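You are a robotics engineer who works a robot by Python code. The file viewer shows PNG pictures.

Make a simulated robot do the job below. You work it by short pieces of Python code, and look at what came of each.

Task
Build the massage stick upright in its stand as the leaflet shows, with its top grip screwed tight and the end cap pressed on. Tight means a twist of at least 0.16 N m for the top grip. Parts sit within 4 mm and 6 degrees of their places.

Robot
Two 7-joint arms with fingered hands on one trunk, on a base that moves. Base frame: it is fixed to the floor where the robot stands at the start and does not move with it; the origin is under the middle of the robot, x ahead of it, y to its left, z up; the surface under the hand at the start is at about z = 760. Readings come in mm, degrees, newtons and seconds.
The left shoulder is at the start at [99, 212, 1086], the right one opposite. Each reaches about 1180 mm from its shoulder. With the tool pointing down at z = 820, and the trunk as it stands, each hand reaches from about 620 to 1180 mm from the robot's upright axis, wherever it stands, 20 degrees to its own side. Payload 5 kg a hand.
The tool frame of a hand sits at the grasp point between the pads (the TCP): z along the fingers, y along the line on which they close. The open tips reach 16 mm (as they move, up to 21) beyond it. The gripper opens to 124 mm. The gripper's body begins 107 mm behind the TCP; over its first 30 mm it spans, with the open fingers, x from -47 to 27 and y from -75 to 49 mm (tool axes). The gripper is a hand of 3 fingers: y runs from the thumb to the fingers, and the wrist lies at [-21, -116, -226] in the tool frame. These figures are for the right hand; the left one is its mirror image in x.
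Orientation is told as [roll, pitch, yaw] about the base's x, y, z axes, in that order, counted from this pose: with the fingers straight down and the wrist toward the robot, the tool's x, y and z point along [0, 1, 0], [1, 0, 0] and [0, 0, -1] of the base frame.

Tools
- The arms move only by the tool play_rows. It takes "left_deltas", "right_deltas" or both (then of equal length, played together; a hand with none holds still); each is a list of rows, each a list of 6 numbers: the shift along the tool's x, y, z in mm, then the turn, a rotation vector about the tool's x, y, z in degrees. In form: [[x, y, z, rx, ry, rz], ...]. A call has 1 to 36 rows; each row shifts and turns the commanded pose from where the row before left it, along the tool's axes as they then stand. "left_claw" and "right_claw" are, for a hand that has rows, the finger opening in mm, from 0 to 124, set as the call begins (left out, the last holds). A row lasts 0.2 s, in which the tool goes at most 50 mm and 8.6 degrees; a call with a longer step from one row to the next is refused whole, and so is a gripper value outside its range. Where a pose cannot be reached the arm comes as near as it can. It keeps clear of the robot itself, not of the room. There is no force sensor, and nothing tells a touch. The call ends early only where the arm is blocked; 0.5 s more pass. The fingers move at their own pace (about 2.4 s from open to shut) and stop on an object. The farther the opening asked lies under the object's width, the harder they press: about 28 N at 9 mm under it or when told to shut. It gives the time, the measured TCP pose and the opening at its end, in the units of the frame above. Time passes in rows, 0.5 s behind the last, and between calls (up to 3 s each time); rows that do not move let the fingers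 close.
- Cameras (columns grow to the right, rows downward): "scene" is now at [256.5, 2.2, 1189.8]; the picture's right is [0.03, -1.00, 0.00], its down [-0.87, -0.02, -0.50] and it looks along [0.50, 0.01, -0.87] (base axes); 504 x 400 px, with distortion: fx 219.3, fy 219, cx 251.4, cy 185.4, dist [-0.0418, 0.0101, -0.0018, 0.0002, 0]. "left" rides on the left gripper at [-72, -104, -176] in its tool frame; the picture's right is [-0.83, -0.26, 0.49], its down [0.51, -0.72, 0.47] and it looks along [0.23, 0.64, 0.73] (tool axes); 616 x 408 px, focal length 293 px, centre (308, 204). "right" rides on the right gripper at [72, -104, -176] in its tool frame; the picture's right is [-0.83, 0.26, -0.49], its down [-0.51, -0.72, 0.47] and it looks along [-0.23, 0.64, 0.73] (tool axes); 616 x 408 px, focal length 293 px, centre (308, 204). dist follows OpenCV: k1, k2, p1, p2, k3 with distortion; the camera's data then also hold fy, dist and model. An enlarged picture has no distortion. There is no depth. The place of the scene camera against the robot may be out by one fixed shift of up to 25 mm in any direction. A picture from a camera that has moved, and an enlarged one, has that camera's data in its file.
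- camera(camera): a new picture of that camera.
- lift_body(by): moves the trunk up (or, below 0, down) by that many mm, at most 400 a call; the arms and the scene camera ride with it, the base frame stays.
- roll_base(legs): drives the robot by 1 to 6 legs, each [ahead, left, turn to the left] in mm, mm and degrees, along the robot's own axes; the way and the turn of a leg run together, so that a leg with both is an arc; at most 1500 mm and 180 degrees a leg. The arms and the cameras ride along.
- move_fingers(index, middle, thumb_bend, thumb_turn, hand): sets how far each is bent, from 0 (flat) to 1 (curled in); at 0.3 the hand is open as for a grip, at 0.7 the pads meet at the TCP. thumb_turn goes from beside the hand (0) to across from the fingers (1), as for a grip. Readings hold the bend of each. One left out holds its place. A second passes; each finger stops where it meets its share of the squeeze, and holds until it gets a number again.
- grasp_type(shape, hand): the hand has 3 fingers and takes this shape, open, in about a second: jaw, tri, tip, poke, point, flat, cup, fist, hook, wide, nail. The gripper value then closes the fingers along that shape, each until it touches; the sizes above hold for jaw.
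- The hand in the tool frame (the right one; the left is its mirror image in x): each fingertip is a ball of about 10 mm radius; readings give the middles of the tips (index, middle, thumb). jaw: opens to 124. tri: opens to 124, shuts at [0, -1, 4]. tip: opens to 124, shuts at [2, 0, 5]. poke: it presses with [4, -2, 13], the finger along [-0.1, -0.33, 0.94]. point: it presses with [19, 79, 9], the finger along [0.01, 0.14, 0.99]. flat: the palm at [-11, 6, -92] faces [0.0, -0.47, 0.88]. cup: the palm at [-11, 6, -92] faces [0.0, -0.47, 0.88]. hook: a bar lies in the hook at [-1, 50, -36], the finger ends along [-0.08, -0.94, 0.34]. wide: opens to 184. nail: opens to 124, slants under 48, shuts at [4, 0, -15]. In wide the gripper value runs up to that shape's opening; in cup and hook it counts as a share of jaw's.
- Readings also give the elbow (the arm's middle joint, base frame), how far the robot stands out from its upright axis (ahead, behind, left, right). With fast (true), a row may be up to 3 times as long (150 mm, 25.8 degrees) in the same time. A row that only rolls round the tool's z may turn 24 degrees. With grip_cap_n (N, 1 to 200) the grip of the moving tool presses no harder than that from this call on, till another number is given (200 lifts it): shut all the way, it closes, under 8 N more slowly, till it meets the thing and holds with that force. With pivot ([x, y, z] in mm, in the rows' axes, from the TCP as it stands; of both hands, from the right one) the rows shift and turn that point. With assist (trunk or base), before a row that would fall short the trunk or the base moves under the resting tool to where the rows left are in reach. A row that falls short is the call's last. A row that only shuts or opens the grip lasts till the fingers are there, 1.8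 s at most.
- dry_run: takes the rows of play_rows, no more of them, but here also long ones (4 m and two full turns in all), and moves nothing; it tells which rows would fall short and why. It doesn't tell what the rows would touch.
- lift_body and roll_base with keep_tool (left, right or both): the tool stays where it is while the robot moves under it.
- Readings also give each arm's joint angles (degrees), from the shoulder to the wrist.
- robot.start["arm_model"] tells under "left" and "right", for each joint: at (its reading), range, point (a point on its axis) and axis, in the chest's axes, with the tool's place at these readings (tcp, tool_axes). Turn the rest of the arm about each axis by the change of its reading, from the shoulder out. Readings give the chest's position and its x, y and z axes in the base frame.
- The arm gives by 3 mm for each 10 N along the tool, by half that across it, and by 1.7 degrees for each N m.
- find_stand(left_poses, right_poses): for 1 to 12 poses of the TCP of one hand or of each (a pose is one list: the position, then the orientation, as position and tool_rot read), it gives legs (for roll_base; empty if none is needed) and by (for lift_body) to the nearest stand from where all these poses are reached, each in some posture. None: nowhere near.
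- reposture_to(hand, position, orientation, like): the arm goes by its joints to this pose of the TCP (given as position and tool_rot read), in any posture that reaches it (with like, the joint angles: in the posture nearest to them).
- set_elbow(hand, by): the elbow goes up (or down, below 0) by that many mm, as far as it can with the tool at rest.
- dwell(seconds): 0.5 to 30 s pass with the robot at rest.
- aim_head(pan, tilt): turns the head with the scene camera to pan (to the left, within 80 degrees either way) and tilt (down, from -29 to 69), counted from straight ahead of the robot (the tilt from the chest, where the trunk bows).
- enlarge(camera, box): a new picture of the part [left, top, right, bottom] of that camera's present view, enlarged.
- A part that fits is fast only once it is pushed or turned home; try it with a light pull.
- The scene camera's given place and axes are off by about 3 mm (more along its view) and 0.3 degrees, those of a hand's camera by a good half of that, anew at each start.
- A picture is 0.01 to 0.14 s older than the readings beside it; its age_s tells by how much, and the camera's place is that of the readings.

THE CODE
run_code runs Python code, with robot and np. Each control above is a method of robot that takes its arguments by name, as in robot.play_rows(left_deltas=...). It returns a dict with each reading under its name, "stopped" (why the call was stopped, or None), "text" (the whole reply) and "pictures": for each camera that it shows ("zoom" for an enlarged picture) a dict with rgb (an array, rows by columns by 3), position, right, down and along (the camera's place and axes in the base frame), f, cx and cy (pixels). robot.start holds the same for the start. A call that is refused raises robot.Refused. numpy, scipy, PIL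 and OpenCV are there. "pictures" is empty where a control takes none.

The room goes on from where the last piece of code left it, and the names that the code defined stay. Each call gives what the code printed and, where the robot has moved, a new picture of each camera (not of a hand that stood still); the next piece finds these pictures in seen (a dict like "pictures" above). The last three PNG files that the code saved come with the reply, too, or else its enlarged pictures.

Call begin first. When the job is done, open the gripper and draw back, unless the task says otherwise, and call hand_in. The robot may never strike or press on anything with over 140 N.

Request:
begin()

```text
The code runs in /workdir/runs/start0.
time_s: 0.0
left_position: [655.3, 227.4, 1054.9]
left_tool_rot: [0.0, 0.1, 0.0]
left_width: 123.7
left_shape: jaw
left_bend: [0.3, 0.3, 0.3, 0.97]
left_fingertips: [[-8.8, 71.6, 4.7], [16.3, 71.1, 5.1], [1.0, -71.8, 2.6]]
left_joint angles: [102.4, 46.9, -30.8, 125.9, 61.7, -115.2, 51.9]
left_elbow: [420.8, 551.6, 978.1]
right_position: [637.5, -271.4, 1079.4]
right_tool_rot: [0.0, 0.0, 0.0]
right_width: 123.3
right_shape: jaw
right_bend: [0.3, 0.3, 0.3, 0.97]
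right_fingertips: [[8.7, 71.1, 4.7], [-15.9, 72.4, 4.9], [0.0, -71.6, 1.9]]
right_joint angles: [107.2, 57.1, -34.2, 126.0, -109.8, 108.9, -128.5]
right_elbow: [370.8, -602.6, 1023.3]
trunk travel left (down, up): [-275.0, 288.0]
robot x, y, heading: [-1.7, 0.8, -0.0]
stands out: [751.0, 297.0, 643.0, 698.0]
chest position: [83.0, -0.7, 1098.4]
chest axes: [[0.8074, 0.0, -0.59], [0.0, 1.0, 0.0], [0.59, 0.0, 0.8074]]
head pan, tilt: [1.6, 60.3]
at 0 s; pictures: scene, right, left
```

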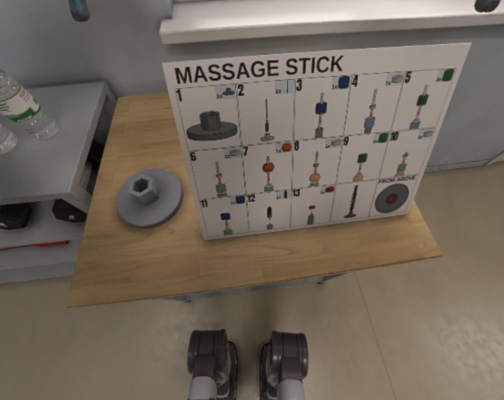

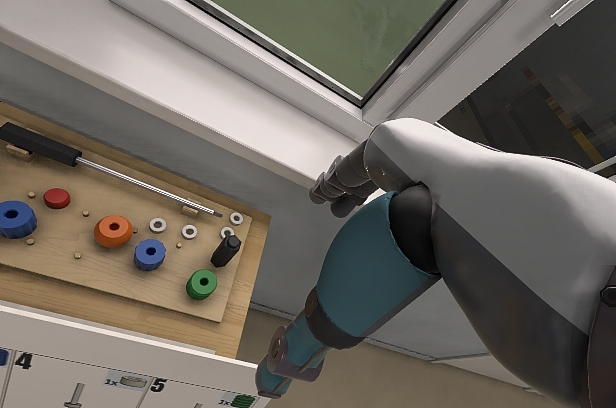

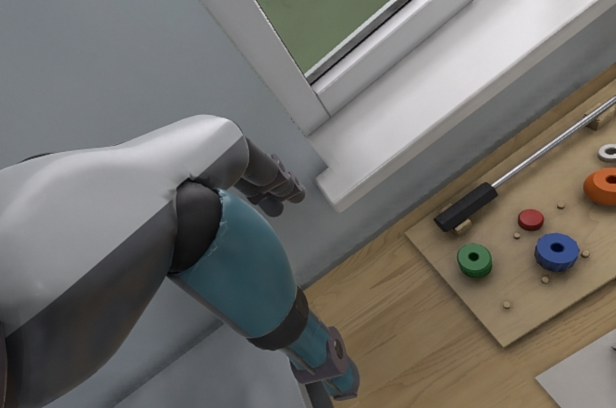

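```python
import json
from PIL import Image
def save(p,name):
    Image.fromarray(np.asarray(p['rgb']).astype('uint8')).save(name)
for k,v in robot.start.items():
    if k not in('pictures',): print(k, v)
for k,v in robot.start['pictures'].items(): print(k,{a:b for a,b in v.items() if a!='rgb'})
for i,b in enumerate([[160,40,320,170],[300,40,480,170],[180,130,330,245],[300,115,450,230]]):
    r=robot.enlarge(camera='scene',box=b)
    print(r['pictures']['zoom']['rgb'].shape)
    save(r['pictures']['zoom'],f'l{i}.png')
```

```text
stopped None
text time_s: 0.0
left_position: [655.3, 227.4, 1054.9]
left_tool_rot: [0.0, 0.1, 0.0]
left_width: 123.7
left_shape: jaw
left_bend: [0.3, 0.3, 0.3, 0.97]
left_fingertips: [[-8.8, 71.6, 4.7], [16.3, 71.1, 5.1], [1.0, -71.8, 2.6]]
left_joint angles: [102.4, 46.9, -30.8, 125.9, 61.7, -115.2, 51.9]
left_elbow: [420.8, 551.6, 978.1]
right_position: [637.5, -271.4, 1079.4]
right_tool_rot: [0.0, 0.0, 0.0]
right_width: 123.3
right_shape: jaw
right_bend: [0.3, 0.3, 0.3, 0.97]
right_fingertips: [[8.7, 71.1, 4.7], [-15.9, 72.4, 4.9], [0.0, -71.6, 1.9]]
right_joint angles: [107.2, 57.1, -34.2, 126.0, -109.8, 108.9, -128.5]
right_elbow: [370.8, -602.6, 1023.3]
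trunk travel left (down, up): [-275.0, 288.0]
robot x, y, heading: [-1.7, 0.8, -0.0]
stands out: [751.0, 297.0, 643.0, 698.0]
chest position: [83.0, -0.7, 1098.4]
chest axes: [[0.8074, 0.0, -0.59], [0.0, 1.0, 0.0], [0.59, 0.0, 0.8074]]
head pan, tilt: [1.6, 60.3]
time_s 0.0
left_position [655.3, 227.4, 1054.9]
left_tool_rot [0.0, 0.1, 0.0]
left_width 123.7
left_shape jaw
left_bend [0.3, 0.3, 0.3, 0.97]
left_fingertips [[-8.8, 71.6, 4.7], [16.3, 71.1, 5.1], [1.0, -71.8, 2.6]]
left_joint angles [102.4, 46.9, -30.8, 125.9, 61.7, -115.2, 51.9]
left_elbow [420.8, 551.6, 978.1]
right_position [637.5, -271.4, 1079.4]
right_tool_rot [0.0, 0.0, 0.0]
right_width 123.3
right_shape jaw
right_bend [0.3, 0.3, 0.3, 0.97]
right_fingertips [[8.7, 71.1, 4.7], [-15.9, 72.4, 4.9], [0.0, -71.6, 1.9]]
right_joint angles [107.2, 57.1, -34.2, 126.0, -109.8, 108.9, -128.5]
right_elbow [370.8, -602.6, 1023.3]
trunk travel left (down, up) [-275.0, 288.0]
robot x, y, heading [-1.7, 0.8, -0.0]
stands out [751.0, 297.0, 643.0, 698.0]
chest position [83.0, -0.7, 1098.4]
chest axes [[0.8074, 0.0, -0.59], [0.0, 1.0, 0.0], [0.59, 0.0, 0.8074]]
head pan, tilt [1.6, 60.3]
arm_model {'left': {'at': [102.38, 46.88, -30.82, 125.92, 61.73, -115.17, 51.86], 'range': [[-66.0, 170.0], [-23.0, 147.0], [-147.0, 147.0], [2.0, 144.0], [-164.0, 164.0], [-115.0, 115.0], [-172.0, 172.0]], 'point': [[20.0, 127.9, 0.0], [20.0, 211.7, 0.0], [115.8, 316.5, 21.0], [345.9, 548.3, 103.1], [334.5, 461.6, 219.8], [261.0, 247.8, 417.4], [313.6, 247.8, 401.5]], 'axis': [[0.0, -1.0, 0.0], [-0.2144, 0.0, 0.9767], [-0.6676, -0.7299, -0.1466], [0.7221, -0.587, -0.366], [0.245, 0.7118, -0.6583], [-0.2278, -0.6177, -0.7527], [-0.9571, -0.0001, 0.2897]], 'slides': [False, False, False, False, False, False, False], 'tcp': [487.5, 226.5, 303.7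], 'tool_axes': [[-0.0001, 1.0, -0.0001], [0.8074, 0.0001, 0.5901], [0.5901, 0.0, -0.8074]]}, 'right': {'at': [107.25, 57.07, -34.18, 126.02, -109.84, 108.9, -128.5], 'range': [[-66.0, 170.0], [-23.0, 147.0], [-147.0, 147.0], [2.0, 144.0], [-164.0, 164.0], [-115.0, 115.0], [-172.0, 172.0]], 'point': [[20.0, -128.0, 0.0], [20.0, -211.7, 0.0], [94.5, -332.2, 23.1], [275.7, -602.3, 110.5], [275.4, -515.6, 227.7], [233.5, -293.2, 425.1], [286.2, -293.2, 409.2]], 'axis': [[0.0, -1.0, 0.0], [0.2965, 0.0, -0.955], [0.5192, -0.8393, 0.1612], [-0.8297, -0.4498, 0.3306], [-0.1395, 0.7406, 0.6573], [-0.2267, 0.6223, -0.7492], [0.9571, 0.0, -0.2896]], 'slides': [False, False, False, False, False, False, False], 'tcp': [460.1, -271.9, 311.4], 'tool_axes': [[-0.0001, 1.0, -0.0003], [0.8073, 0.0003, 0.5901], [0.5901, -0.0002, -0.8073]]}}
scene {'position': array([ 256.5,    2.2, 1189.8]), 'right': array([ 0.0275, -0.9996,  0.    ]), 'down': array([-0.8682, -0.0239, -0.4957]), 'along': array([ 0.4955,  0.0136, -0.8685]), 'f': 219.3, 'cx': 251.4, 'cy': 185.4, 'fy': 219.0, 'dist': array([-0.0418,  0.0101, -0.0018,  0.0002,  0.    ]), 'model': 'radial', 'age_s': 0.047}
right {'position': array([ 534.2, -199.2, 1254.3]), 'right': array([ 0.2622, -0.8289,  0.4942]), 'down': array([-0.7209, -0.5087, -0.4706]), 'along': array([ 0.6415, -0.2329, -0.7309]), 'f': 293.0, 'cx': 308.0, 'cy': 204.0, 'age_s': 0.034}
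left {'position': array([ 551.3,  154.4, 1231.5]), 'right': array([-0.2627, -0.8302, -0.4917]), 'down': array([-0.7216,  0.5074, -0.4709]), 'along': array([ 0.6404,  0.2311, -0.7324]), 'f': 293.0, 'cx': 308.0, 'cy': 204.0, 'age_s': 0.027}
(396, 504, 3)
(396, 504, 3)
(396, 504, 3)
(396, 504, 3)
at 0 s; pictures: l1.png, l2.png, l3.png
```

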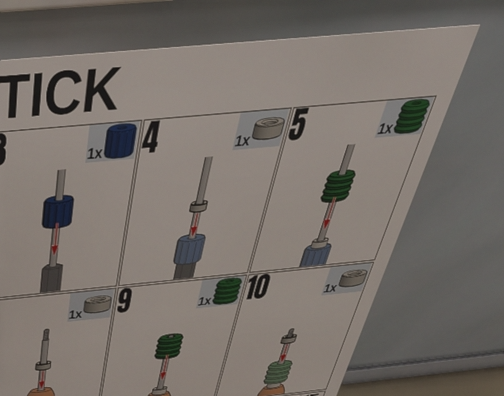

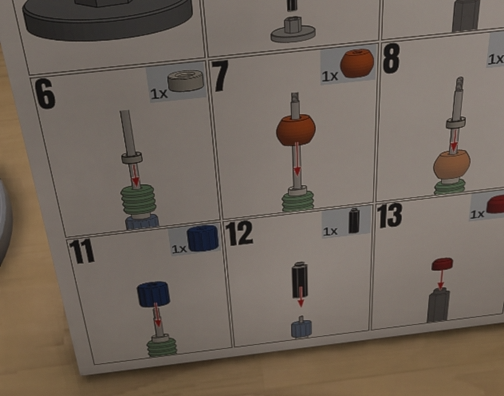

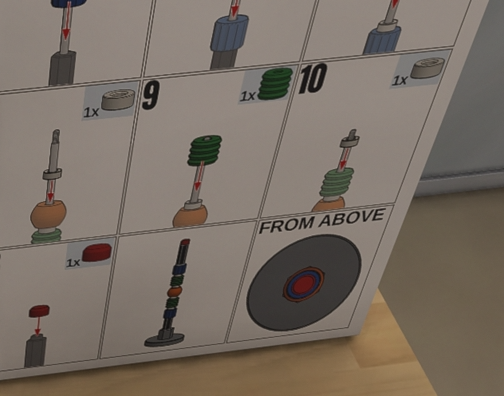

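```python
for i,b in enumerate([[170,75,300,160],[105,155,200,235],[340,175,380,225]]):
    r=robot.enlarge(camera='scene',box=b)
    save(r['pictures']['zoom'],f'l{i}.png')
```

```text
at 0 s; pictures: l0.png, l1.png, l2.png
```

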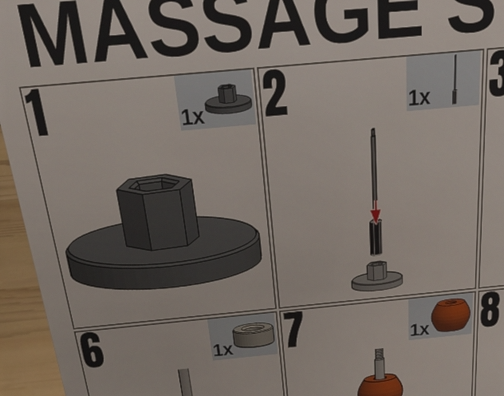

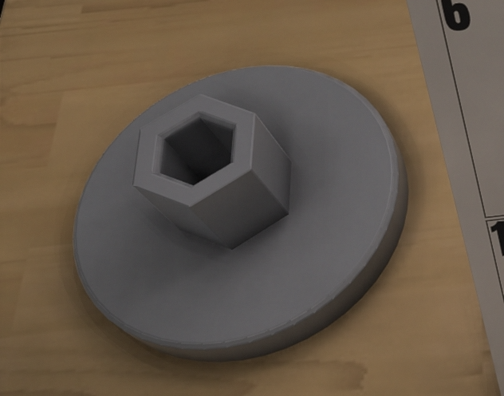

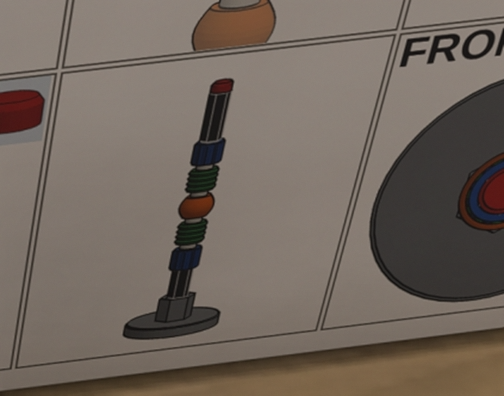

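```python
for i,(c,b) in enumerate([('right',[0,110,150,260]),('right',[120,180,270,320]),('left',[420,150,616,320])]):
    r=robot.enlarge(camera=c,box=b)
    save(r['pictures']['zoom'],f'l{i}.png')
```

```text
at 0 s; pictures: l0.png, l1.png, l2.png
```

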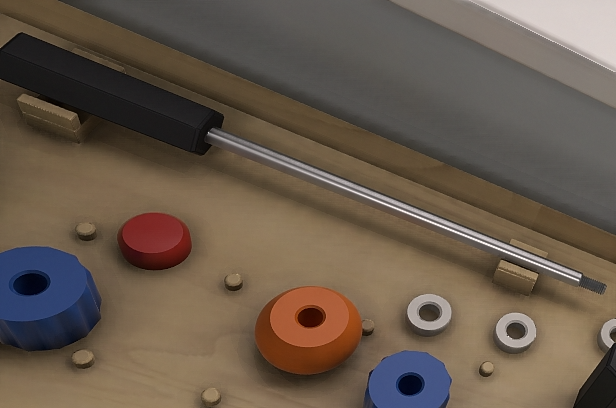

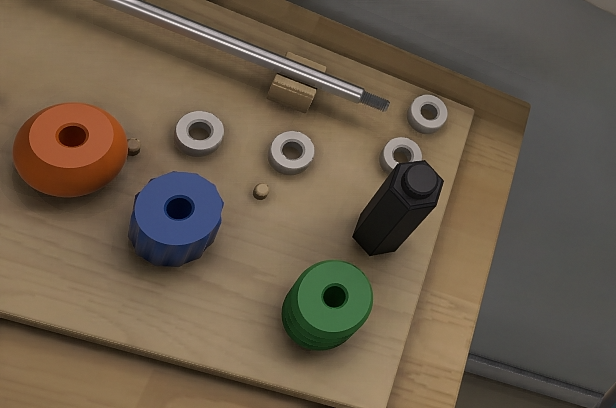

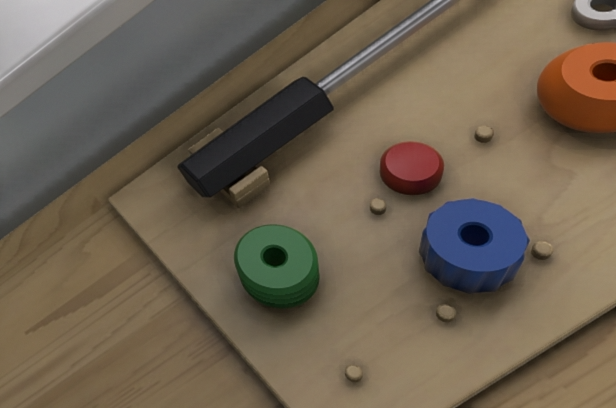

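```python
import cv2
from scipy.spatial.transform import Rotation as Ro
np.set_printoptions(precision=1,suppress=True,linewidth=160)
def ray(p,u,v):
    if 'dist' in p and p.get('dist') is not None:
        K=np.array([[p['f'],0,p['cx']],[0,p.get('fy',p['f']),p['cy']],[0,0,1.]])
        x,y=cv2.undistortPoints(np.array([[[u,v]]],float),K,np.array(p['dist']))[0,0]
    else:
        x=(u-p['cx'])/p['f'];y=(v-p['cy'])/p.get('fy',p['f'])
    d=np.array(p['right'])*x+np.array(p['down'])*y+np.array(p['along'])
    return np.array(p['position'],float),d/np.linalg.norm(d)
def onz(p,u,v,z):
    o,d=ray(p,u,v);return o+d*(z-o[2])/d[2]
def proj(p,X):
    X=np.atleast_2d(np.array(X,float))-p['position']
    c=np.stack([X@p['right'],X@p['down'],X@p['along']],1)
    x=c[:,0]/c[:,2];y=c[:,1]/c[:,2]
    if p.get('dist') is not None:
        k1,k2,p1,p2,k3=p['dist'];r=x*x+y*y;g=1+k1*r+k2*r*r+k3*r**3
        x,y=x*g+2*p1*x*y+p2*(r+2*x*x),y*g+p1*(r+2*y*y)+2*p2*x*y
    return np.squeeze(np.stack([x*p['f']+p['cx'],y*p.get('fy',p['f'])+p['cy']],1))
def tri(*obs):
    A=np.zeros((3,3));b=np.zeros(3);L=[]
    for p,u,v in obs:
        o,d=ray(p,u,v);M=np.eye(3)-np.outer(d,d);A+=M;b+=M@o;L.append((M,o))
    X=np.linalg.solve(A,b)
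    return X,[round(float(np.linalg.norm(M@(X-o))),1) for M,o in L]
P0=robot.start['pictures']
S,Rr,Ll=P0['scene'],P0['right'],P0['left']
print('table',[onz(S,*q,760) for q in [(67,306),(443,255),(118,97)]])
print('stand',onz(S,150,198,775), onz(S,143,185,820))
print('leaflet bottom',onz(S,204,240,760),onz(S,409,213,760))
print('red',tri((Rr,57,196),(Ll,531,217)))
print('blue',tri((Rr,11,213),(Ll,557,247)))
print('orange',tri((Rr,114,226),(Ll,612,179)))
print('tray',[onz(Rr,*q,768) for q in [(220,321),(251,218)]],[onz(Ll,*q,768) for q in [(405,233),(503,346)]])
print('table',[onz(Rr,*q,760) for q in [(271,215),(236,358)]])
for n,q,z in [('green',(204,282),800),('blue2',(150,251),800),('grip',(233,241),850),('w1',(158,224),775),('w2',(189,231),775),('w3',(227,232),775),('w4',(236,217),775),('rodtip',(222,214),790),('rod',(78,159),790),('rodend',(0,131),790)]:
    print(n,onz(Rr,*q,z))
print('green',onz(Ll,474,257,800),'rodend',onz(Ll,441,223,790))
print('leaf top', tri((S,470,43),(Rr,258,363)))
```

```text
table [array([246.7, 327.3, 760. ]), array([ 354. , -370.6,  760. ]), array([795.9, 417.9, 760. ])]
stand [456.1 223.5 775. ] [462.3 220.7 820. ]
leaflet bottom [374.1  99.5 760. ] [ 442.2 -330.8  760. ]
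red (array([714.3,   3.7, 782.5]), [0.3, 0.3])
blue (array([661. ,  14.3, 804.5]), [0.7, 0.7])
orange (array([704.1, -84.9, 804.4]), [0.3, 0.3])
tray [array([ 659.5, -284.4,  768. ]), array([ 852.5, -254.1,  768. ])] [array([788.5, 157.6, 768. ]), array([593. , 127.2, 768. ])]
table [array([ 888.5, -289. ,  760. ]), array([ 623.3, -332.5,  760. ])]
green [ 691.2 -231.8  800. ]
blue2 [ 697.  -143.1  800. ]
grip [ 747.3 -236.7  850. ]
w1 [ 750.3 -125.3  775. ]
w2 [ 764.6 -171.2  775. ]
w3 [ 796.9 -226.7  775. ]
w4 [ 833.4 -227.6  775. ]
rodtip [ 815.2 -202.8  790. ]
rod [776.6  20.8 790. ]
rodend [757.7 114.3 790. ]
green [693.4  96.3 800. ] rodend [763.7 103.9 790. ]
leaf top (array([ 572.6, -277.7, 1038. ]), [5.2, 5.2])
at 0 s; pictures: none, as the robot has not moved
```

```python
ST=dict(robot.start)
def upd(r):
    global ST
    for k,v in r.items():
        if k not in('pictures','text'): ST[k]=v
    return r
views={}
for n,(pan,tilt) in {'a':(0,20),'b':(55,40),'c':(-55,40)}.items():
    r=upd(robot.aim_head(pan=pan,tilt=tilt))
    p=r['pictures'].get('scene') or robot.camera(camera='scene')['pictures']['scene']
    views[n]=p; save(p,f'v{n}.png')
    print({a:b for a,b in p.items() if a in('position','along')})
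r=upd(robot.aim_head(pan=0,tilt=45))
```

```text
{'position': array([ 294.4,   -0.1, 1261.3]), 'along': array([ 0.9, -0. , -0.3])}
{'position': array([ 237.5,   85.5, 1222.6]), 'along': array([ 0.4,  0.6, -0.6])}
{'position': array([ 237.6,  -85.4, 1222.7]), 'along': array([ 0.4, -0.6, -0.6])}
at 7 s; pictures: scene, va.png, vb.png, vc.png
```

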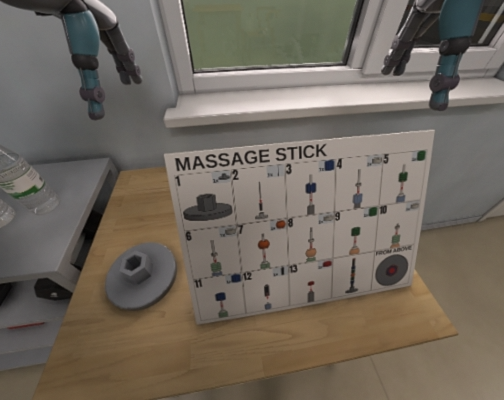

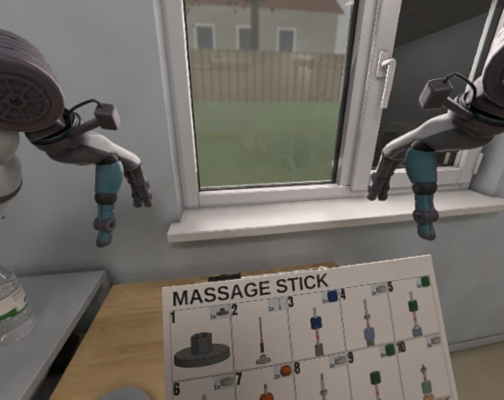

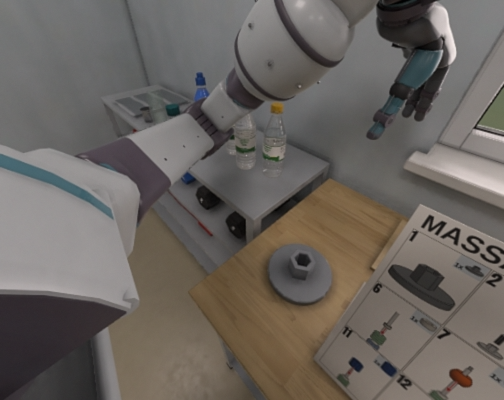

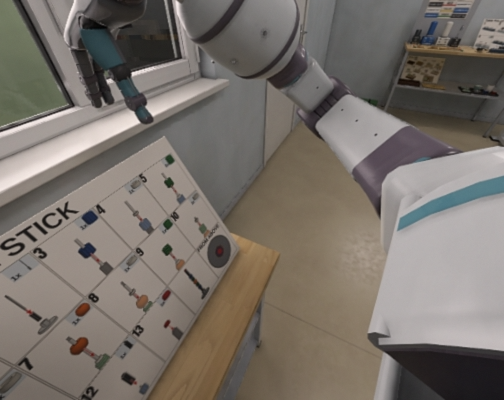

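```python
A,B,C,D=views['a'],views['b'],views['c'],seen['scene']
print('leaf TL',tri((S,163,62),(A,162,287),(B,419,204),(D,164,153)))
print('leaf TR',tri((S,470,43),(A,431,254),(C,165,137),(D,435,130)))
print('leaf BL',tri((S,204,240),(B,314,359),(D,197,324)))
print('leaf BR',tri((S,409,213),(D,411,286),(C,238,250)))
print('sill L front top',tri((A,167,235),(B,405,161),(D,164,118),(Ll,331,202)))
print('sill L back top',tri((A,170,224),(B,416,151),(D,165,109),(Ll,316,179)))
print('table back L',tri((S,118,97),(A,112,285),(B,329,179),(D,120,170)))
print('table front L',tri((S,67,306),(B,189,291)))
print('table front R',tri((S,443,255),(C,280,252),(D,458,335)))
print('stand hole',tri((S,141,184),(B,302,260),(D,132,263)))
print('cart corner',tri((S,106,81),(A,105,270),(B,330,163),(D,114,158)))
print('bottle base',onz(B,273,168,770),'cap',ray(B,277,107))
```

```text
leaf TL (array([ 524.3,  122.1, 1029.4]), [0.8, 0.4, 0.9, 0.7])
leaf TR (array([ 589. , -300.4, 1029.2]), [0.7, 1.5, 1.9, 1.0])
leaf BL (array([371.2,  96.2, 773.3]), [0.8, 0.7, 0.4])
leaf BR (array([ 423.9, -298. ,  800.4]), [1.3, 1.1, 1.0])
sill L front top (array([786.1, 221.9, 941.7]), [1.2, 8.3, 3.3, 6.2])
sill L back top (array([822.8, 224.5, 953.5]), [1.2, 3.3, 2.8, 5.5])
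table back L (array([789.7, 413.1, 764.8]), [0.1, 0.1, 2.9, 2.7])
table front L (array([247.2, 333.1, 752.6]), [0.6, 0.6])
table front R (array([ 354.4, -374.3,  754.4]), [1.1, 1.1, 2.3])
stand hole (array([460.9, 224.4, 822.7]), [2.0, 1.0, 1.1])
cart corner (array([827.4, 447.7, 789.4]), [2.3, 3.7, 3.4, 7.8])
bottle base [665.2 564.1 770. ] cap (array([ 237.5,   85.5, 1222.6]), array([ 0.6,  0.7, -0.3]))
at 7 s; pictures: none, as the robot has not moved
```

```python
R0=np.array([[0,1,0],[1,0,0],[0,0,-1.]]).T
def rpy2R(r): return Ro.from_euler('xyz',r,degrees=True).as_matrix()@R0
def R2rpy(R): return Ro.from_matrix(R@R0.T).as_euler('xyz',degrees=True)
def pose(h): return np.array(ST[h+'_position'],float),rpy2R(ST[h+'_tool_rot'])
def show(h=None):
    for hh in ([h] if h else ['left','right']):
        print(hh,ST[hh+'_position'],ST[hh+'_tool_rot'],'w',ST[hh+'_width'],'q',ST[hh+'_joint angles'],'el',ST[hh+'_elbow'])
    print('t',ST['time_s'],'stopped',ST['stopped'],'base',ST['robot x, y, heading'],'chest',ST['chest position'],ST['chest axes'][0])
r=upd(robot.lift_body(by=200));print(r['text'])
r=upd(robot.aim_head(pan=0,tilt=50))
```

```text
time_s: 10.1
left_position: [655.6, 227.0, 1253.4]
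left_tool_rot: [0.0, 0.2, 0.0]
left_width: 123.7
left_shape: jaw
left_bend: [0.3, 0.3, 0.3, 0.97]
left_fingertips: [[-8.8, 71.6, 4.7], [16.3, 71.1, 5.1], [1.0, -71.8, 2.6]]
left_joint angles: [88.8, 43.5, -30.5, 120.5, 57.4, -114.8, 47.3]
left_elbow: [400.8, 526.3, 1167.4]
right_position: [639.1, -271.2, 1276.5]
right_tool_rot: [-0.1, 0.2, 0.0]
right_width: 123.7
right_shape: jaw
right_bend: [0.3, 0.3, 0.3, 0.97]
right_fingertips: [[8.7, 71.1, 4.7], [-15.9, 72.4, 4.9], [0.0, -71.6, 1.9]]
right_joint angles: [100.5, 57.9, -43.8, 120.7, -110.0, 103.3, -129.9]
right_elbow: [335.5, -603.6, 1249.6]
trunk travel left (down, up): [-475.0, 88.0]
robot x, y, heading: [-1.6, 0.8, -0.0]
stands out: [752.0, 260.0, 623.0, 699.0]
chest position: [43.4, 0.6, 1292.1]
chest axes: [[0.9205, 0.0, -0.3907], [0.0, 1.0, 0.0], [0.3907, 0.0, 0.9205]]
head pan, tilt: [0.0, 45.0]
at 11 s; pictures: scene, right, left
```

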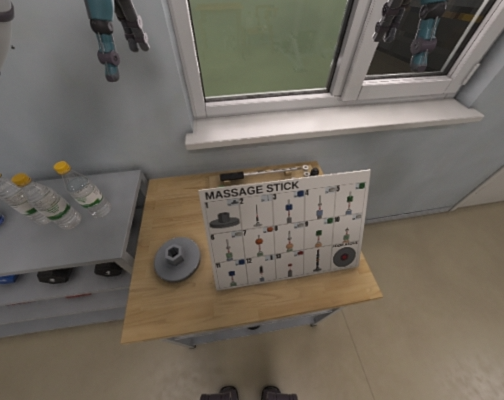

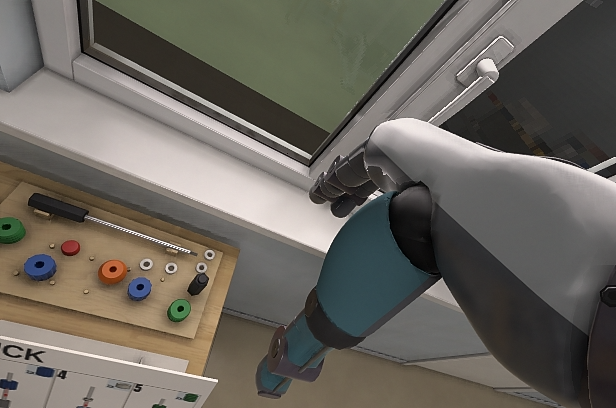

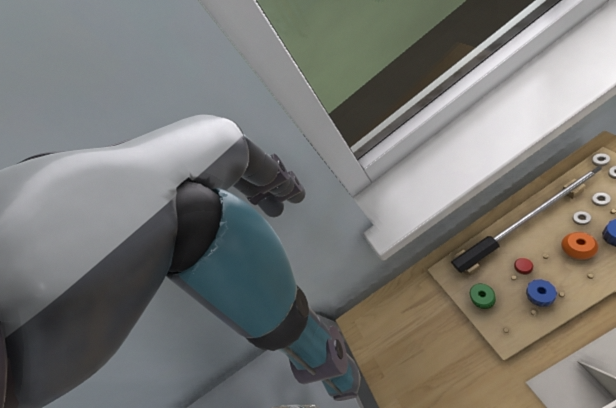

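```python
P1=dict(seen)
def zoom(cam,box,name=None):
    p=robot.enlarge(camera=cam,box=[int(round(b)) for b in box])['pictures']['zoom']
    if name: save(p,name)
    return p
Z1=zoom('left',[440,200,590,320],'z1.png')
Z2=zoom('right',[0,180,135,300],'z2.png')
Z3=zoom('right',[95,235,235,335],'z3.png')
print({a:b for a,b in Z1.items() if a!='rgb'})
print('sill front top L',tri((P1['left'],377,250),(Ll,331,202),(P1['scene'],185,146)))
print('sill front top L',tri((P1['left'],377,250),(Ll,331,202)))
print('sill front bot L',tri((P1['left'],383,259),(Ll,340,212)))
print('sill wall',tri((P1['left'],365,234),(Ll,316,179)))
print('table back L',tri((P1['left'],334,321),(P1['scene'],149,178)))
print('table back R',tri((P1['right'],240,248),(Rr,271,215)))
print('leaf TR',tri((P1['right'],218,380),(P1['scene'],370,169)))
```

```text
{'position': array([ 552.6,  153. , 1432.4]), 'right': array([-0.3, -0.8, -0.5]), 'down': array([-0.7,  0.5, -0.5]), 'along': array([ 0.6,  0.2, -0.7]), 'f': 996.1, 'cx': -395.8, 'cy': 13.6, 'age_s': 0.026}
sill front top L (array([801.1, 221.5, 928.6]), [7.3, 3.7, 8.5])
sill front top L (array([818.3, 221.5, 904.1]), [2.2, 2.2])
sill front bot L (array([800.4, 218.6, 895.5]), [0.7, 0.7])
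sill wall (array([846.6, 223.7, 931.8]), [0.9, 0.9])
table back L (array([768.1, 392. , 797.4]), [1.7, 1.7])
table back R (array([ 890.4, -289.1,  757.5]), [0.3, 0.3])
leaf TR (array([ 581.6, -297. , 1035.7]), [4.9, 4.9])
at 11 s; pictures: z1.png, z2.png, z3.png
```

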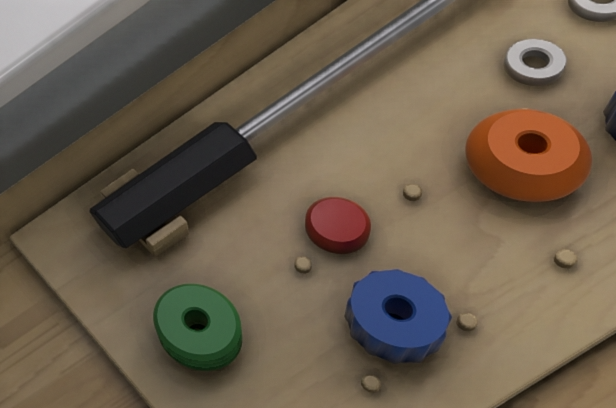

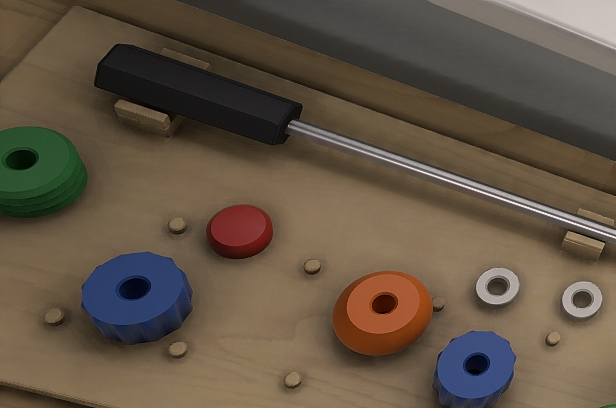

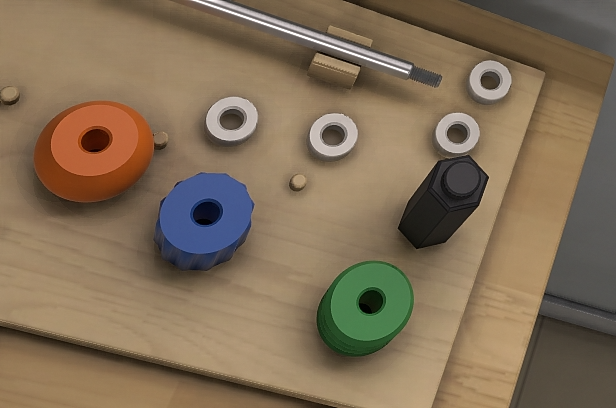

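```python
TH=np.radians(8.7)
U=np.array([np.cos(TH),np.sin(TH),0]);V=np.array([-np.sin(TH),np.cos(TH),0]);Zv=np.array([0,0,1.])
T2B=np.stack([U,V,Zv],1)
def tb(X): return T2B.T@np.array(X,float)
def bt(X): return T2B@np.array(X,float)
def rep(n,*o):
    X,e=tri(*o);print(n,X,'tab',tb(X),e);return X
rep('green1',(Z1,196,318),(Z2,21,159))
rep('blue1',(Z1,399,307),(Z2,134,287))
rep('red',(Z1,338,218),(Z2,239,225))
rep('orange',(Z1,533,142),(Z2,384,302))
rep('w1',(Z1,536,58),(Z2,498,285))
rep('peg',(Z1,412,190),(Z2,312,265))
rep('peg',(Z1,566,257),(Z2,293,378))
rep('traycorner',(Z1,11,236),(Z2,74,5))
rep('rod/grip',(Z1,241,133),(Z2,289,126))
Z4=zoom('left',[540,140,616,250],'z1.png')
def dia(p,a,b,z): return np.linalg.norm(onz(p,*a,z)-onz(p,*b,z))
print('blue1',dia(Z2,(83,291),(186,283),804),'blue2',dia(Z3,(160,220),(252,206),804),'green1',dia(Z1,(154,313),(238,324),804),'green2',dia(Z3,(330,305),(413,298),804),'orange',dia(Z3,(34,158),(154,142),787),'w',dia(Z3,(309,137),(358,131),776),'red',dia(Z2,(206,233),(273,229),776))
print('hole',dia(Z3,(357,302),(386,299),804),dia(Z3,(321,134),(346,132),776))
```

```text
green1 [694.1  95.5 803. ] tab [700.6 -10.6 803. ] [0.5, 0.5]
blue1 [660.9  13.1 805. ] tab [655.3 -87.  805. ] [0.2, 0.2]
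red [714.2   3.3 786. ] tab [ 706.5 -104.8  786. ] [0.7, 0.7]
orange [703.8 -85.6 806.5] tab [ 682.8 -191.1  806.5] [0.3, 0.3]
w1 [ 746.6 -126.9  782.1] tab [ 718.8 -238.4  782.1] [0.6, 0.6]
peg [713.9 -37.1 776.2] tab [ 700.1 -144.7  776.2] [0.7, 0.7]
peg [657.  -68.2 777.2] tab [ 639.1 -166.8  777.2] [0.1, 0.1]
traycorner [789.3 156.7 769.5] tab [803.9  35.5 769.5] [0.7, 0.7]
rod/grip [771.8  16.7 800.5] tab [ 765.4 -100.2  800.5] [1.9, 1.9]
blue1 39.0531033353865 blue2 37.82249880311933 green1 39.04361219932852 green2 37.526922421267855 orange 47.534680946908026 w 23.904081033799915 red 29.500374398297744
hole 13.110740969654225 12.163781975309051
at 11 s; pictures: z1.png
```

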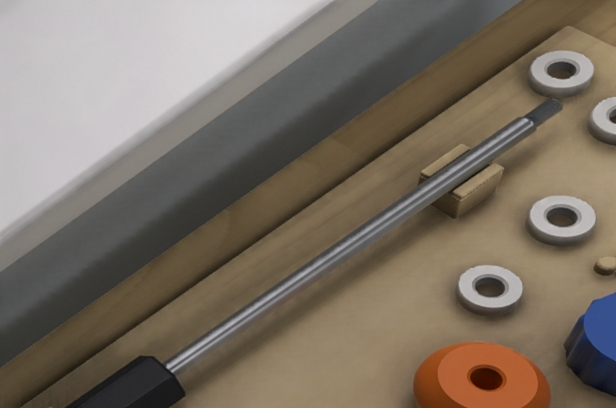

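```python
import time
AM=robot.start['arm_model']
def chest(st=None):
    st=st or ST
    return np.array(st['chest position'],float),np.array(st['chest axes'],float).T
def rotm(ax,deg):
    ax=np.array(ax,float);return Ro.from_rotvec(ax/np.linalg.norm(ax)*np.radians(deg)).as_matrix()
def _rod(a,t):
    K=np.array([[0,-a[2],a[1]],[a[2],0,-a[0]],[-a[1],a[0],0]]);return np.eye(3)+np.sin(t)*K+(1-np.cos(t))*K@K
AMn={h:dict(at=np.array(AM[h]['at']),pt=np.array(AM[h]['point']),ax=np.array(AM[h]['axis'])/np.linalg.norm(AM[h]['axis'],axis=1)[:,None],rg=np.array(AM[h]['range']),tcp=np.array(AM[h]['tcp']),ta=Ro.from_matrix(np.array(AM[h]['tool_axes']).T).as_matrix()) for h in AM}
def fk(h,q,ch=None):
    m=AMn[h];cp,cR=ch or chest()
    R=cR.copy();t=cp.copy();pts=[];axs=[]
    for i in range(7):
        pts.append(R@m['pt'][i]+t);axs.append(R@m['ax'][i])
        Ri=_rod(m['ax'][i],np.radians(q[i]-m['at'][i]))
        t=t+R@(m['pt'][i]-Ri@m['pt'][i]);R=R@Ri
    return R@m['tcp']+t,R@m['ta'],np.array(pts),np.array(axs)
for h in('left','right'):
    p,R,pts,_=fk(h,ST[h+'_joint angles']);print(p,R2rpy(R),ST[h+'_position'],pts[3],ST[h+'_elbow']);print((pts[4:]-p)@R)
def ik(h,p,R,q0,ch=None,n=60,null=None):
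    q=np.array(q0,float);rg=AMn[h]['rg']
    for it in range(n):
        pp,RR,pts,axs=fk(h,q,ch)
        e=np.r_[(p-pp)/300,Ro.from_matrix(R@RR.T).as_rotvec()]
        if np.linalg.norm(e)<1e-4: break
        J=np.vstack([np.cross(axs,pp-pts).T/300,axs.T])
        act=np.ones(7)
        for k in range(3):
            Ja=J*act
            dq=np.degrees(Ja.T@np.linalg.solve(Ja@Ja.T+1e-3*np.eye(6),e))
            bad=((q<=rg[:,0]+1)&(dq<0))|((q>=rg[:,1]-1)&(dq>0))
            if not bad.any():break
            act[bad]=0
        m=np.abs(dq).max()
        if m>15:dq*=15/m
        q=np.clip(q+dq,rg[:,0]+1,rg[:,1]-1)
    pp,RR,pts,axs=fk(h,q,ch)
    return q,np.linalg.norm(p-pp),np.degrees(Ro.from_matrix(R@RR.T).magnitude()),pts
for sh in ['tip','nail','tri','jaw']:
    r=upd(robot.grasp_type(shape=sh,hand='left'))
    r=upd(robot.play_rows(left_deltas=[[0]*6]*8,left_claw=30))
    print(sh,r['left_width'],r['left_bend'],r['left_fingertips'])
    p=zoom('scene',[40,0,190,110]);q=zoom('left',[150,110,450,408])
    im=np.hstack([p['rgb'],q['rgb'][:396]])
    if sh!='jaw':Image.fromarray(im).save(f's_{sh}.png')
```

```text
[ 655.1  226.2 1255.5] [-0.   0.1  0.1] [655.7, 227.1, 1255.0] [ 400.5  527.3 1167.1] [400.8, 526.3, 1167.4]
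[[ 221.7 -187.7  -13.7]
 [  21.3 -115.8 -225.4]
 [  21.3  -82.7 -181.6]]
[ 637.9 -271.9 1279. ] [-0.1  0.1  0.1] [637.6, -271.9, 1277.0] [ 333.9 -604.3 1251.8] [336.4, -602.5, 1250.2]
[[-245.6 -224.4  -57.9]
 [ -21.3 -115.8 -225.5]
 [ -21.3  -82.7 -181.6]]
tip 31.8 [0.6, 0.93, 0.6, 1.0] [[-2.1, 25.3, 5.0], [13.8, -4.2, -55.6], [0.2, -25.6, 2.7]]
nail 31.3 [0.71, 0.93, 0.5, 1.0] [[-3.5, 25.3, -14.6], [13.8, -4.2, -57.0], [-3.3, -25.7, -17.3]]
tri 28.9 [0.6, 0.61, 0.61, 1.0] [[-12.2, 25.2, 5.2], [13.1, 24.2, 4.3], [0.7, -26.0, 4.4]]
jaw 29.6 [0.6, 0.6, 0.6, 1.0] [[-7.9, 25.2, 5.0], [16.0, 23.9, 4.7], [-0.1, -25.7, 3.6]]
at 29 s; pictures: scene, left, s_tip.png, s_nail.png, s_tri.png
```

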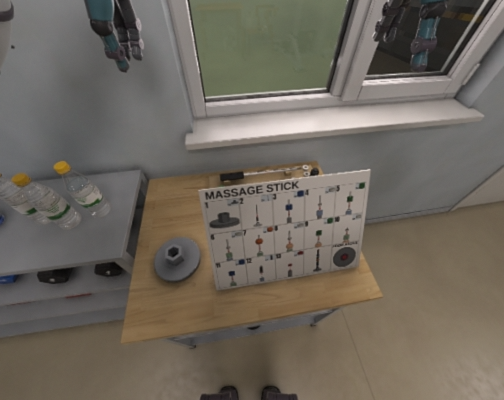

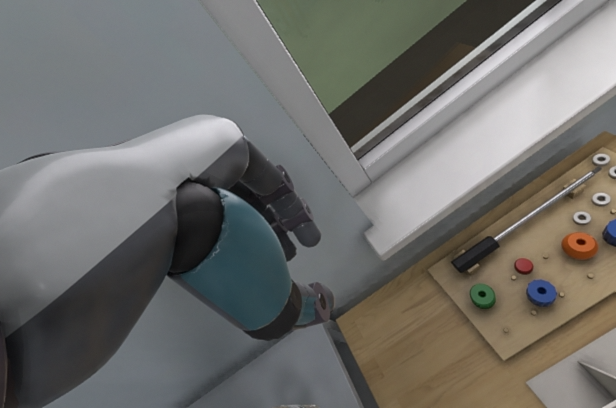

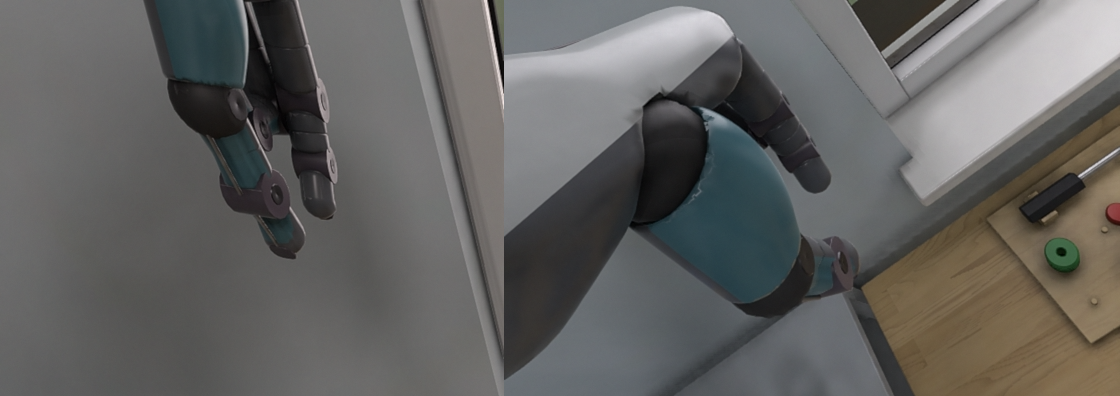

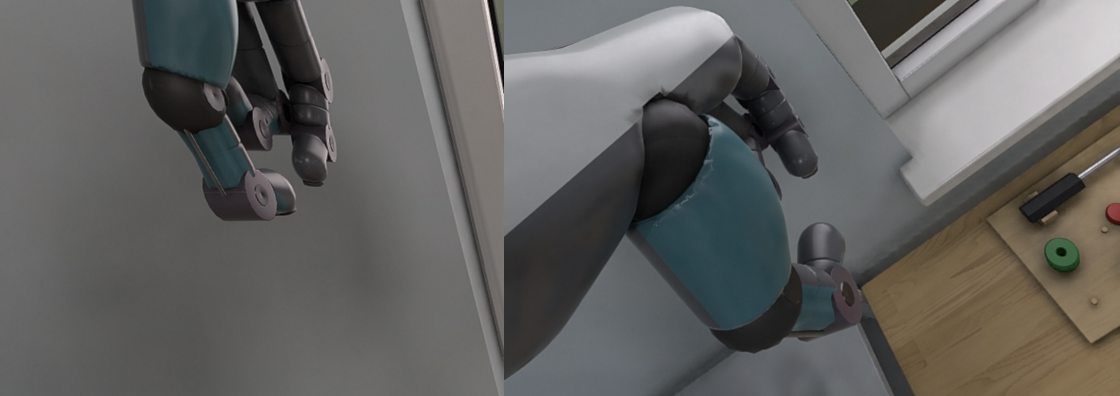

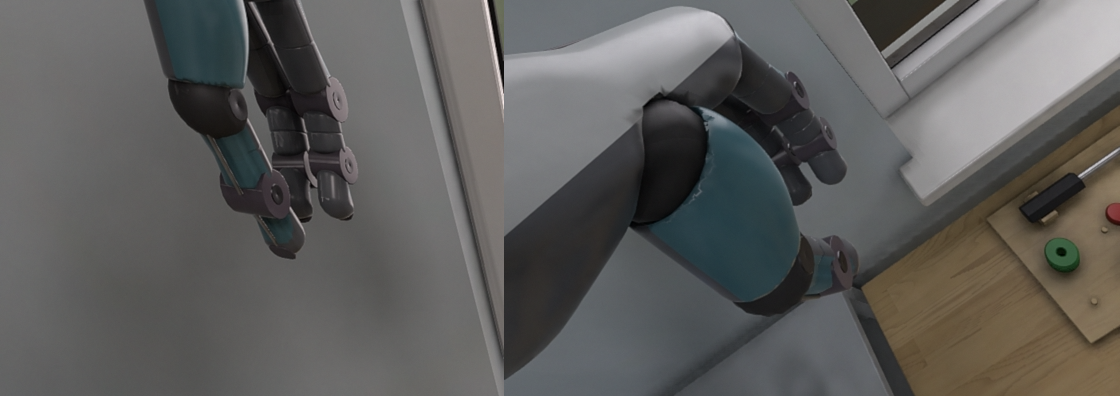

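```python
Za=zoom('scene',[170,105,230,165],'z1.png')
Zb=zoom('left',[340,190,430,280],'z2.png')
Zc=zoom('right',[0,80,110,200],'z3.png')
```

```text
at 29 s; pictures: z1.png, z2.png, z3.png
```

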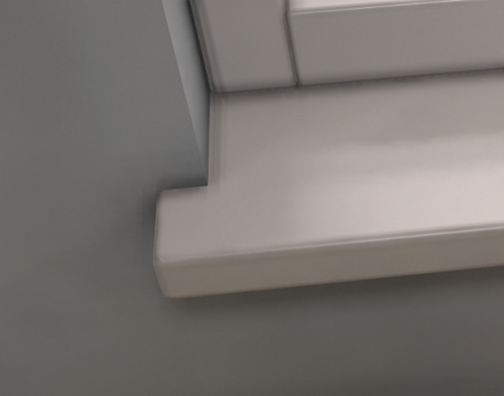

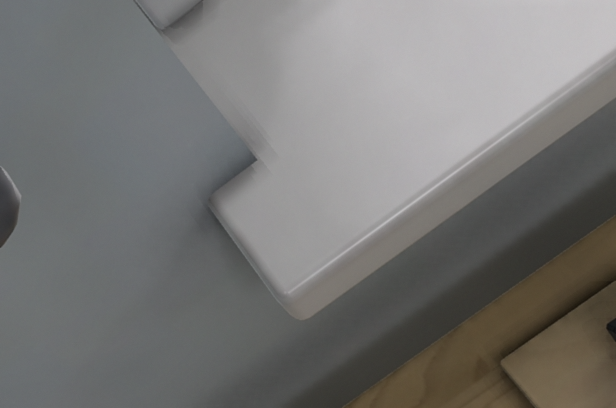

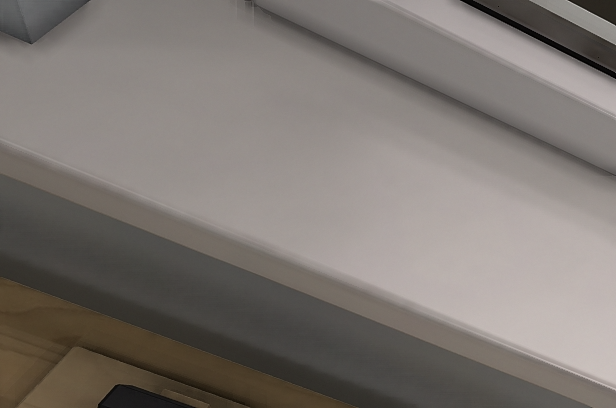

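```python
rep('wall notch',(Zb,257,159),(Zc,31,44))
rep('wall notch',(Za,208,185),(Zb,257,159),(Zc,31,44))
rep('front top',(Za,162,260),(Zb,288,292))
rep('front bot',(Za,168,297),(Zb,302,320))
rep('tray c',(Zb,502,360),(Zc,75,347))
```

```text
wall notch [856.5 200.2 927.3] tab [877.   68.4 927.3] [1.2, 1.2]
wall notch [852.9 201.2 937. ] tab [873.6  69.9 937. ] [8.9, 1.9, 7.1]
front top [784.  214.8 949.4] tab [807.5  93.7 949.4] [3.6, 3.6]
front bot [782.  217.1 926.3] tab [805.8  96.3 926.3] [3.0, 3.0]
tray c [789.5 156.4 768.5] tab [804.   35.2 768.5] [1.0, 1.0]
at 29 s; pictures: none, as the robot has not moved
```

```python
print('sill front top',tb(onz(Zb,288,292,927)),'bot',tb(onz(Zb,302,320,902)))
Zd=zoom('scene',[290,155,380,200],'z1.png')
Ze=zoom('right',[165,235,255,395],'z2.png')
Zf=zoom('scene',[150,225,210,285],'z3.png')
```

```text
sill front top [819.7  91.3 927. ] bot [818.2  94.7 902. ]
at 29 s; pictures: z1.png, z2.png, z3.png
```

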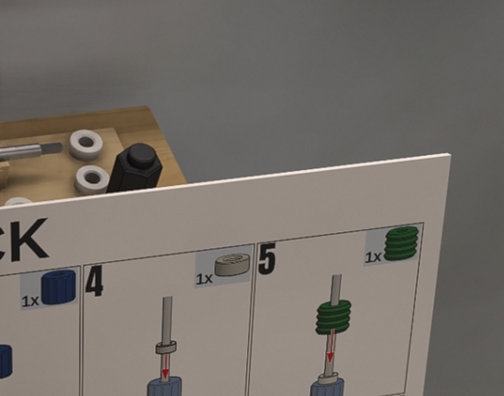

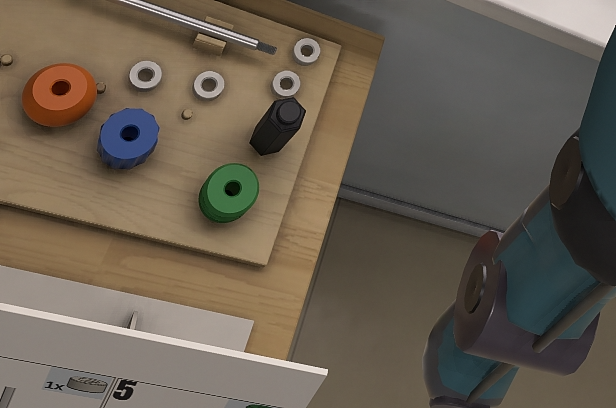

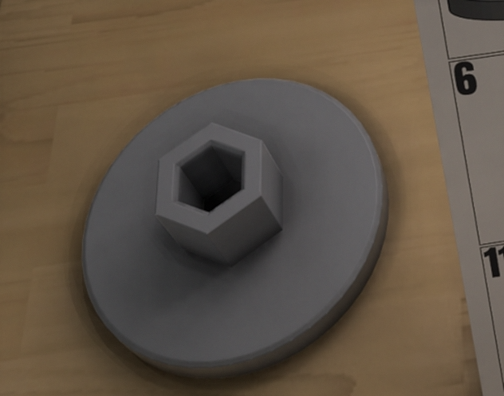

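```python
w4=rep('w4',(Z4,561,70),(Z3,490,78)); tip=rep('tip',(Z4,560,105),(Z3,440,81)); w2=rep('w2',(Z4,562,215),(Z3,333,132))
sh=rep('shoulder',(Z4,530,124),(Z3,411,71))
notch=tri((Zb,257,159),(Zc,31,44))[0]
A_=np.zeros((3,3));b_=np.zeros(3)
for X,(p,u,v) in [(w4,(Zd,86,141)),(tip,(Zd,62,147)),(notch,(Za,208,185))]:
    o,d=ray(p,u,v);M=np.eye(3)-np.outer(d,d);A_+=M;b_+=M@(X-o);print('miss',M@(X-o))
print('shift',np.linalg.solve(A_,b_))
def boxd(P,lo,hi):
    return np.linalg.norm(np.maximum(np.maximum(np.array(lo)-P,P-np.array(hi)),0),axis=1)
LB=np.array([388,0,760.]);LT=np.array([548,0,1030.])
def obst(P):
    P=np.atleast_2d(P)@T2B
    e=(LT-LB);L=np.linalg.norm(e);e=e/L;n=np.array([e[2],0,-e[0]])
    Q=np.stack([(P-LB)@e,P[:,1],(P-LB)@n],1)
    return dict(leaf=boxd(Q,[0,-392,-8],[L,46,8]),sill=boxd(P,[816,-900,898],[1000,98,930]),wall=872-P[:,0],
      table=boxd(P,[290,-425,600],[838,295,760]),cart=boxd(P,[480,300,0],[880,900,800]),bottles=boxd(P,[640,400,0],[820,700,1060]))
def body(h,p,R,pts=None):
    s=1 if h=='right' else -1
    L=[([72*s,-104,-176],35,'cam'),([45*s,-105,-195],25,'cam'),([-21*s,-116,-226],62,'wrist'),([-21*s,-83,-182],48,'flange'),([-12*s,-45,-140],38,'hand'),([-10*s,-10,-115],34,'hand'),([-8*s,22,-100],28,'knuckle'),([0,-45,-80],26,'thumb'),([-4*s,42,-60],22,'fing')]
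    out=[(p+R@np.array(a,float),r,n) for a,r,n in L]
    if pts is not None:
        for t in np.linspace(0,1,9): out.append((pts[5]*(1-t)+pts[3]*t,58,'fore'))
        for t in np.linspace(0,1,6): out.append((pts[1]*(1-t)+pts[3]*t,62,'upper'))
    return out
def clear(h,p,R,pts=None):
    B=body(h,p,R,pts);o=obst(np.array([b[0] for b in B]));r=np.array([b[1] for b in B])
    res=[]
    for k,d in o.items():
        i=np.argmin(d-r);res.append((round(float(d[i]-r[i])),k,B[i][2]))
    return sorted(res)
def Rt(h,yaw=0,tilt=0,pitch=0):
    # yaw in table frame; tilt: index side up (90 = bottle grasp); pitch>0: wrist goes up
    s=1 if h=='right' else -1
    return rotm([0,0,1],yaw+8.7)@R0@rotm([0,1,0],s*tilt)@rotm([1,0,0],pitch)
R=Rt('left',0,90);print(tb(R@[21,-116,-226]),tb(R@[-72,-104,-176]))
R=Rt('left',0,0,20);print(tb(R@[21,-116,-226]))
def family(h,p,R,ch=None,n=14,seed=0):
    rs=np.random.RandomState(seed);out=[]
    q0=np.array(robot.start[h+'_joint angles'])
    for i in range(n):
        q=q0+rs.randn(7)*np.array([35,25,40,20,50,35,50])*(i>0)
        q=np.clip(q,AMn[h]['rg'][:,0]+2,AMn[h]['rg'][:,1]-2)
        q,ep,er,pts=ik(h,p,R,q,ch)
        if ep<1 and er<.5: out.append((clear(h,p,R,pts)[0],q,pts[3]))
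    return sorted(out,key=lambda a:-a[0][0])
def test(n,h,pt,R,ch=None,k=2):
    f=family(h,bt(pt),R,ch)
    print(n,h,len(f),clear(h,bt(pt),R)[:2])
    for c,q,e in f[:k]: print('    ',c,q.round(),tb(e).round())
```

```text
w4 [ 827.9 -228.7  782.8] tab [ 783.8 -351.3  782.8] [0.7, 0.7]
tip [ 805.9 -205.5  798.7] tab [ 765.5 -325.1  798.7] [0.2, 0.2]
w2 [ 761.4 -172.3  784.5] tab [ 726.6 -285.5  784.5] [0.7, 0.7]
shoulder [ 803.7 -189.7  798.8] tab [ 765.8 -309.1  798.8] [0.5, 0.5]
miss [-7.7 -9.1 -4.5]
miss [-7.8 -9.6 -4.6]
miss [ -4.2 -10.1 -10.2]
shift [ -3.9 -10.6  -9.2]
[-116.  226.  -21.] [-104.  176.   72.]
[-31.7  21.  252. ]
at 29 s; pictures: none, as the robot has not moved
```

```python
SH=np.array([-4,-10,-9.])
LT=np.array([538,0,1026.]);LB=np.array([380,0,760.])
t0=time.time()
for tilt in (0,-15):
  for pit in (0,10):
    test(f'rod tilt{tilt} p{pit}','left',[766,-125,800],Rt('left',0,tilt,pit))
for yaw in(-30,0,30,60,90):
    test(f'ins yaw{yaw}','left',[484,141,900],Rt('left',yaw,90))
print(time.time()-t0)
```

```text
rod tilt0 p0 left 12 [(0, 'sill', 'knuckle'), (42, 'wall', 'fing')]
     (-22, 'leaf', 'fore') [ 72.  23. -66.  93.  19. -82.  69.] [ 464.  297. 1000.]
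     (-24, 'leaf', 'fore') [ 71.  22. -64.  93.  17. -83.  68.] [458. 294. 991.]
rod tilt0 p10 left 12 [(-17, 'sill', 'knuckle'), (32, 'wall', 'fing')]
     (-17, 'sill', 'knuckle') [ 73.  20. -62.  87.  28. -86.  63.] [ 471.  279. 1005.]
     (-17, 'sill', 'knuckle') [ 74.  21. -64.  87.  29. -85.  64.] [ 476.  283. 1012.]
rod tilt-15 p0 left 12 [(0, 'sill', 'knuckle'), (42, 'wall', 'fing')]
     (-19, 'leaf', 'fore') [ 83.  19. -80.  87.  22. -91.  71.] [ 509.  256. 1056.]
     (-32, 'leaf', 'fore') [ 78.  17. -74.  87.  17. -93.  66.] [ 491.  251. 1026.]
rod tilt-15 p10 left 12 [(-16, 'sill', 'knuckle'), (32, 'wall', 'fing')]
     (-16, 'sill', 'knuckle') [ 79.  15. -70.  81.  25. -96.  62.] [ 496.  231. 1031.]
     (-16, 'sill', 'knuckle') [ 81.  16. -73.  81.  28. -94.  64.] [ 505.  235. 1047.]
ins yaw-30 left 10 [(17, 'cart', 'wrist'), (79, 'table', 'flange')]
     (17, 'cart', 'wrist') [  9.  26.  11. 107. 117. -77.   6.] [ 55. 425. 864.]
     (17, 'cart', 'wrist') [  9.  25.  12. 107. 116. -78.   7.] [ 54. 416. 859.]
ins yaw0 left 11 [(61, 'cart', 'hand'), (74, 'table', 'flange')]
     (61, 'cart', 'hand') [ -6.  18.  17. 121. 109. -49.   6.] [-74. 385. 875.]
     (61, 'cart', 'hand') [ -2.   7.  23. 121. 101. -61.  10.] [-68. 300. 844.]
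ins yaw30 left 13 [(59, 'table', 'wrist'), (86, 'cart', 'knuckle')]
     (59, 'table', 'wrist') [-19.  28.   1. 130.  54.   5.  57.] [-128.  458.  946.]
     (59, 'table', 'wrist') [-11. -12.  23. 130.  87. -40.   8.] [-153.  151.  875.]
ins yaw60 left 11 [(71, 'table', 'flange'), (84, 'leaf', 'thumb')]
     (71, 'table', 'flange') [-19. -18.   6. 133. -34.   1. 115.] [-207.  102.  922.]
     (71, 'table', 'flange') [-19. -15.   4. 133.  71.   3.  11.] [-210.  127.  918.]
ins yaw90 left 10 [(40, 'leaf', 'thumb'), (61, 'table', 'wrist')]
     (40, 'leaf', 'thumb') [ -2.  15. -32. 128. -90. -80. 171.] [-63. 328. 849.]
     (40, 'leaf', 'thumb') [ -2.  15. -32. 128. -90. -80. 171.] [-63. 328. 849.]
4.335297346115112
at 29 s; pictures: none, as the robot has not moved
```

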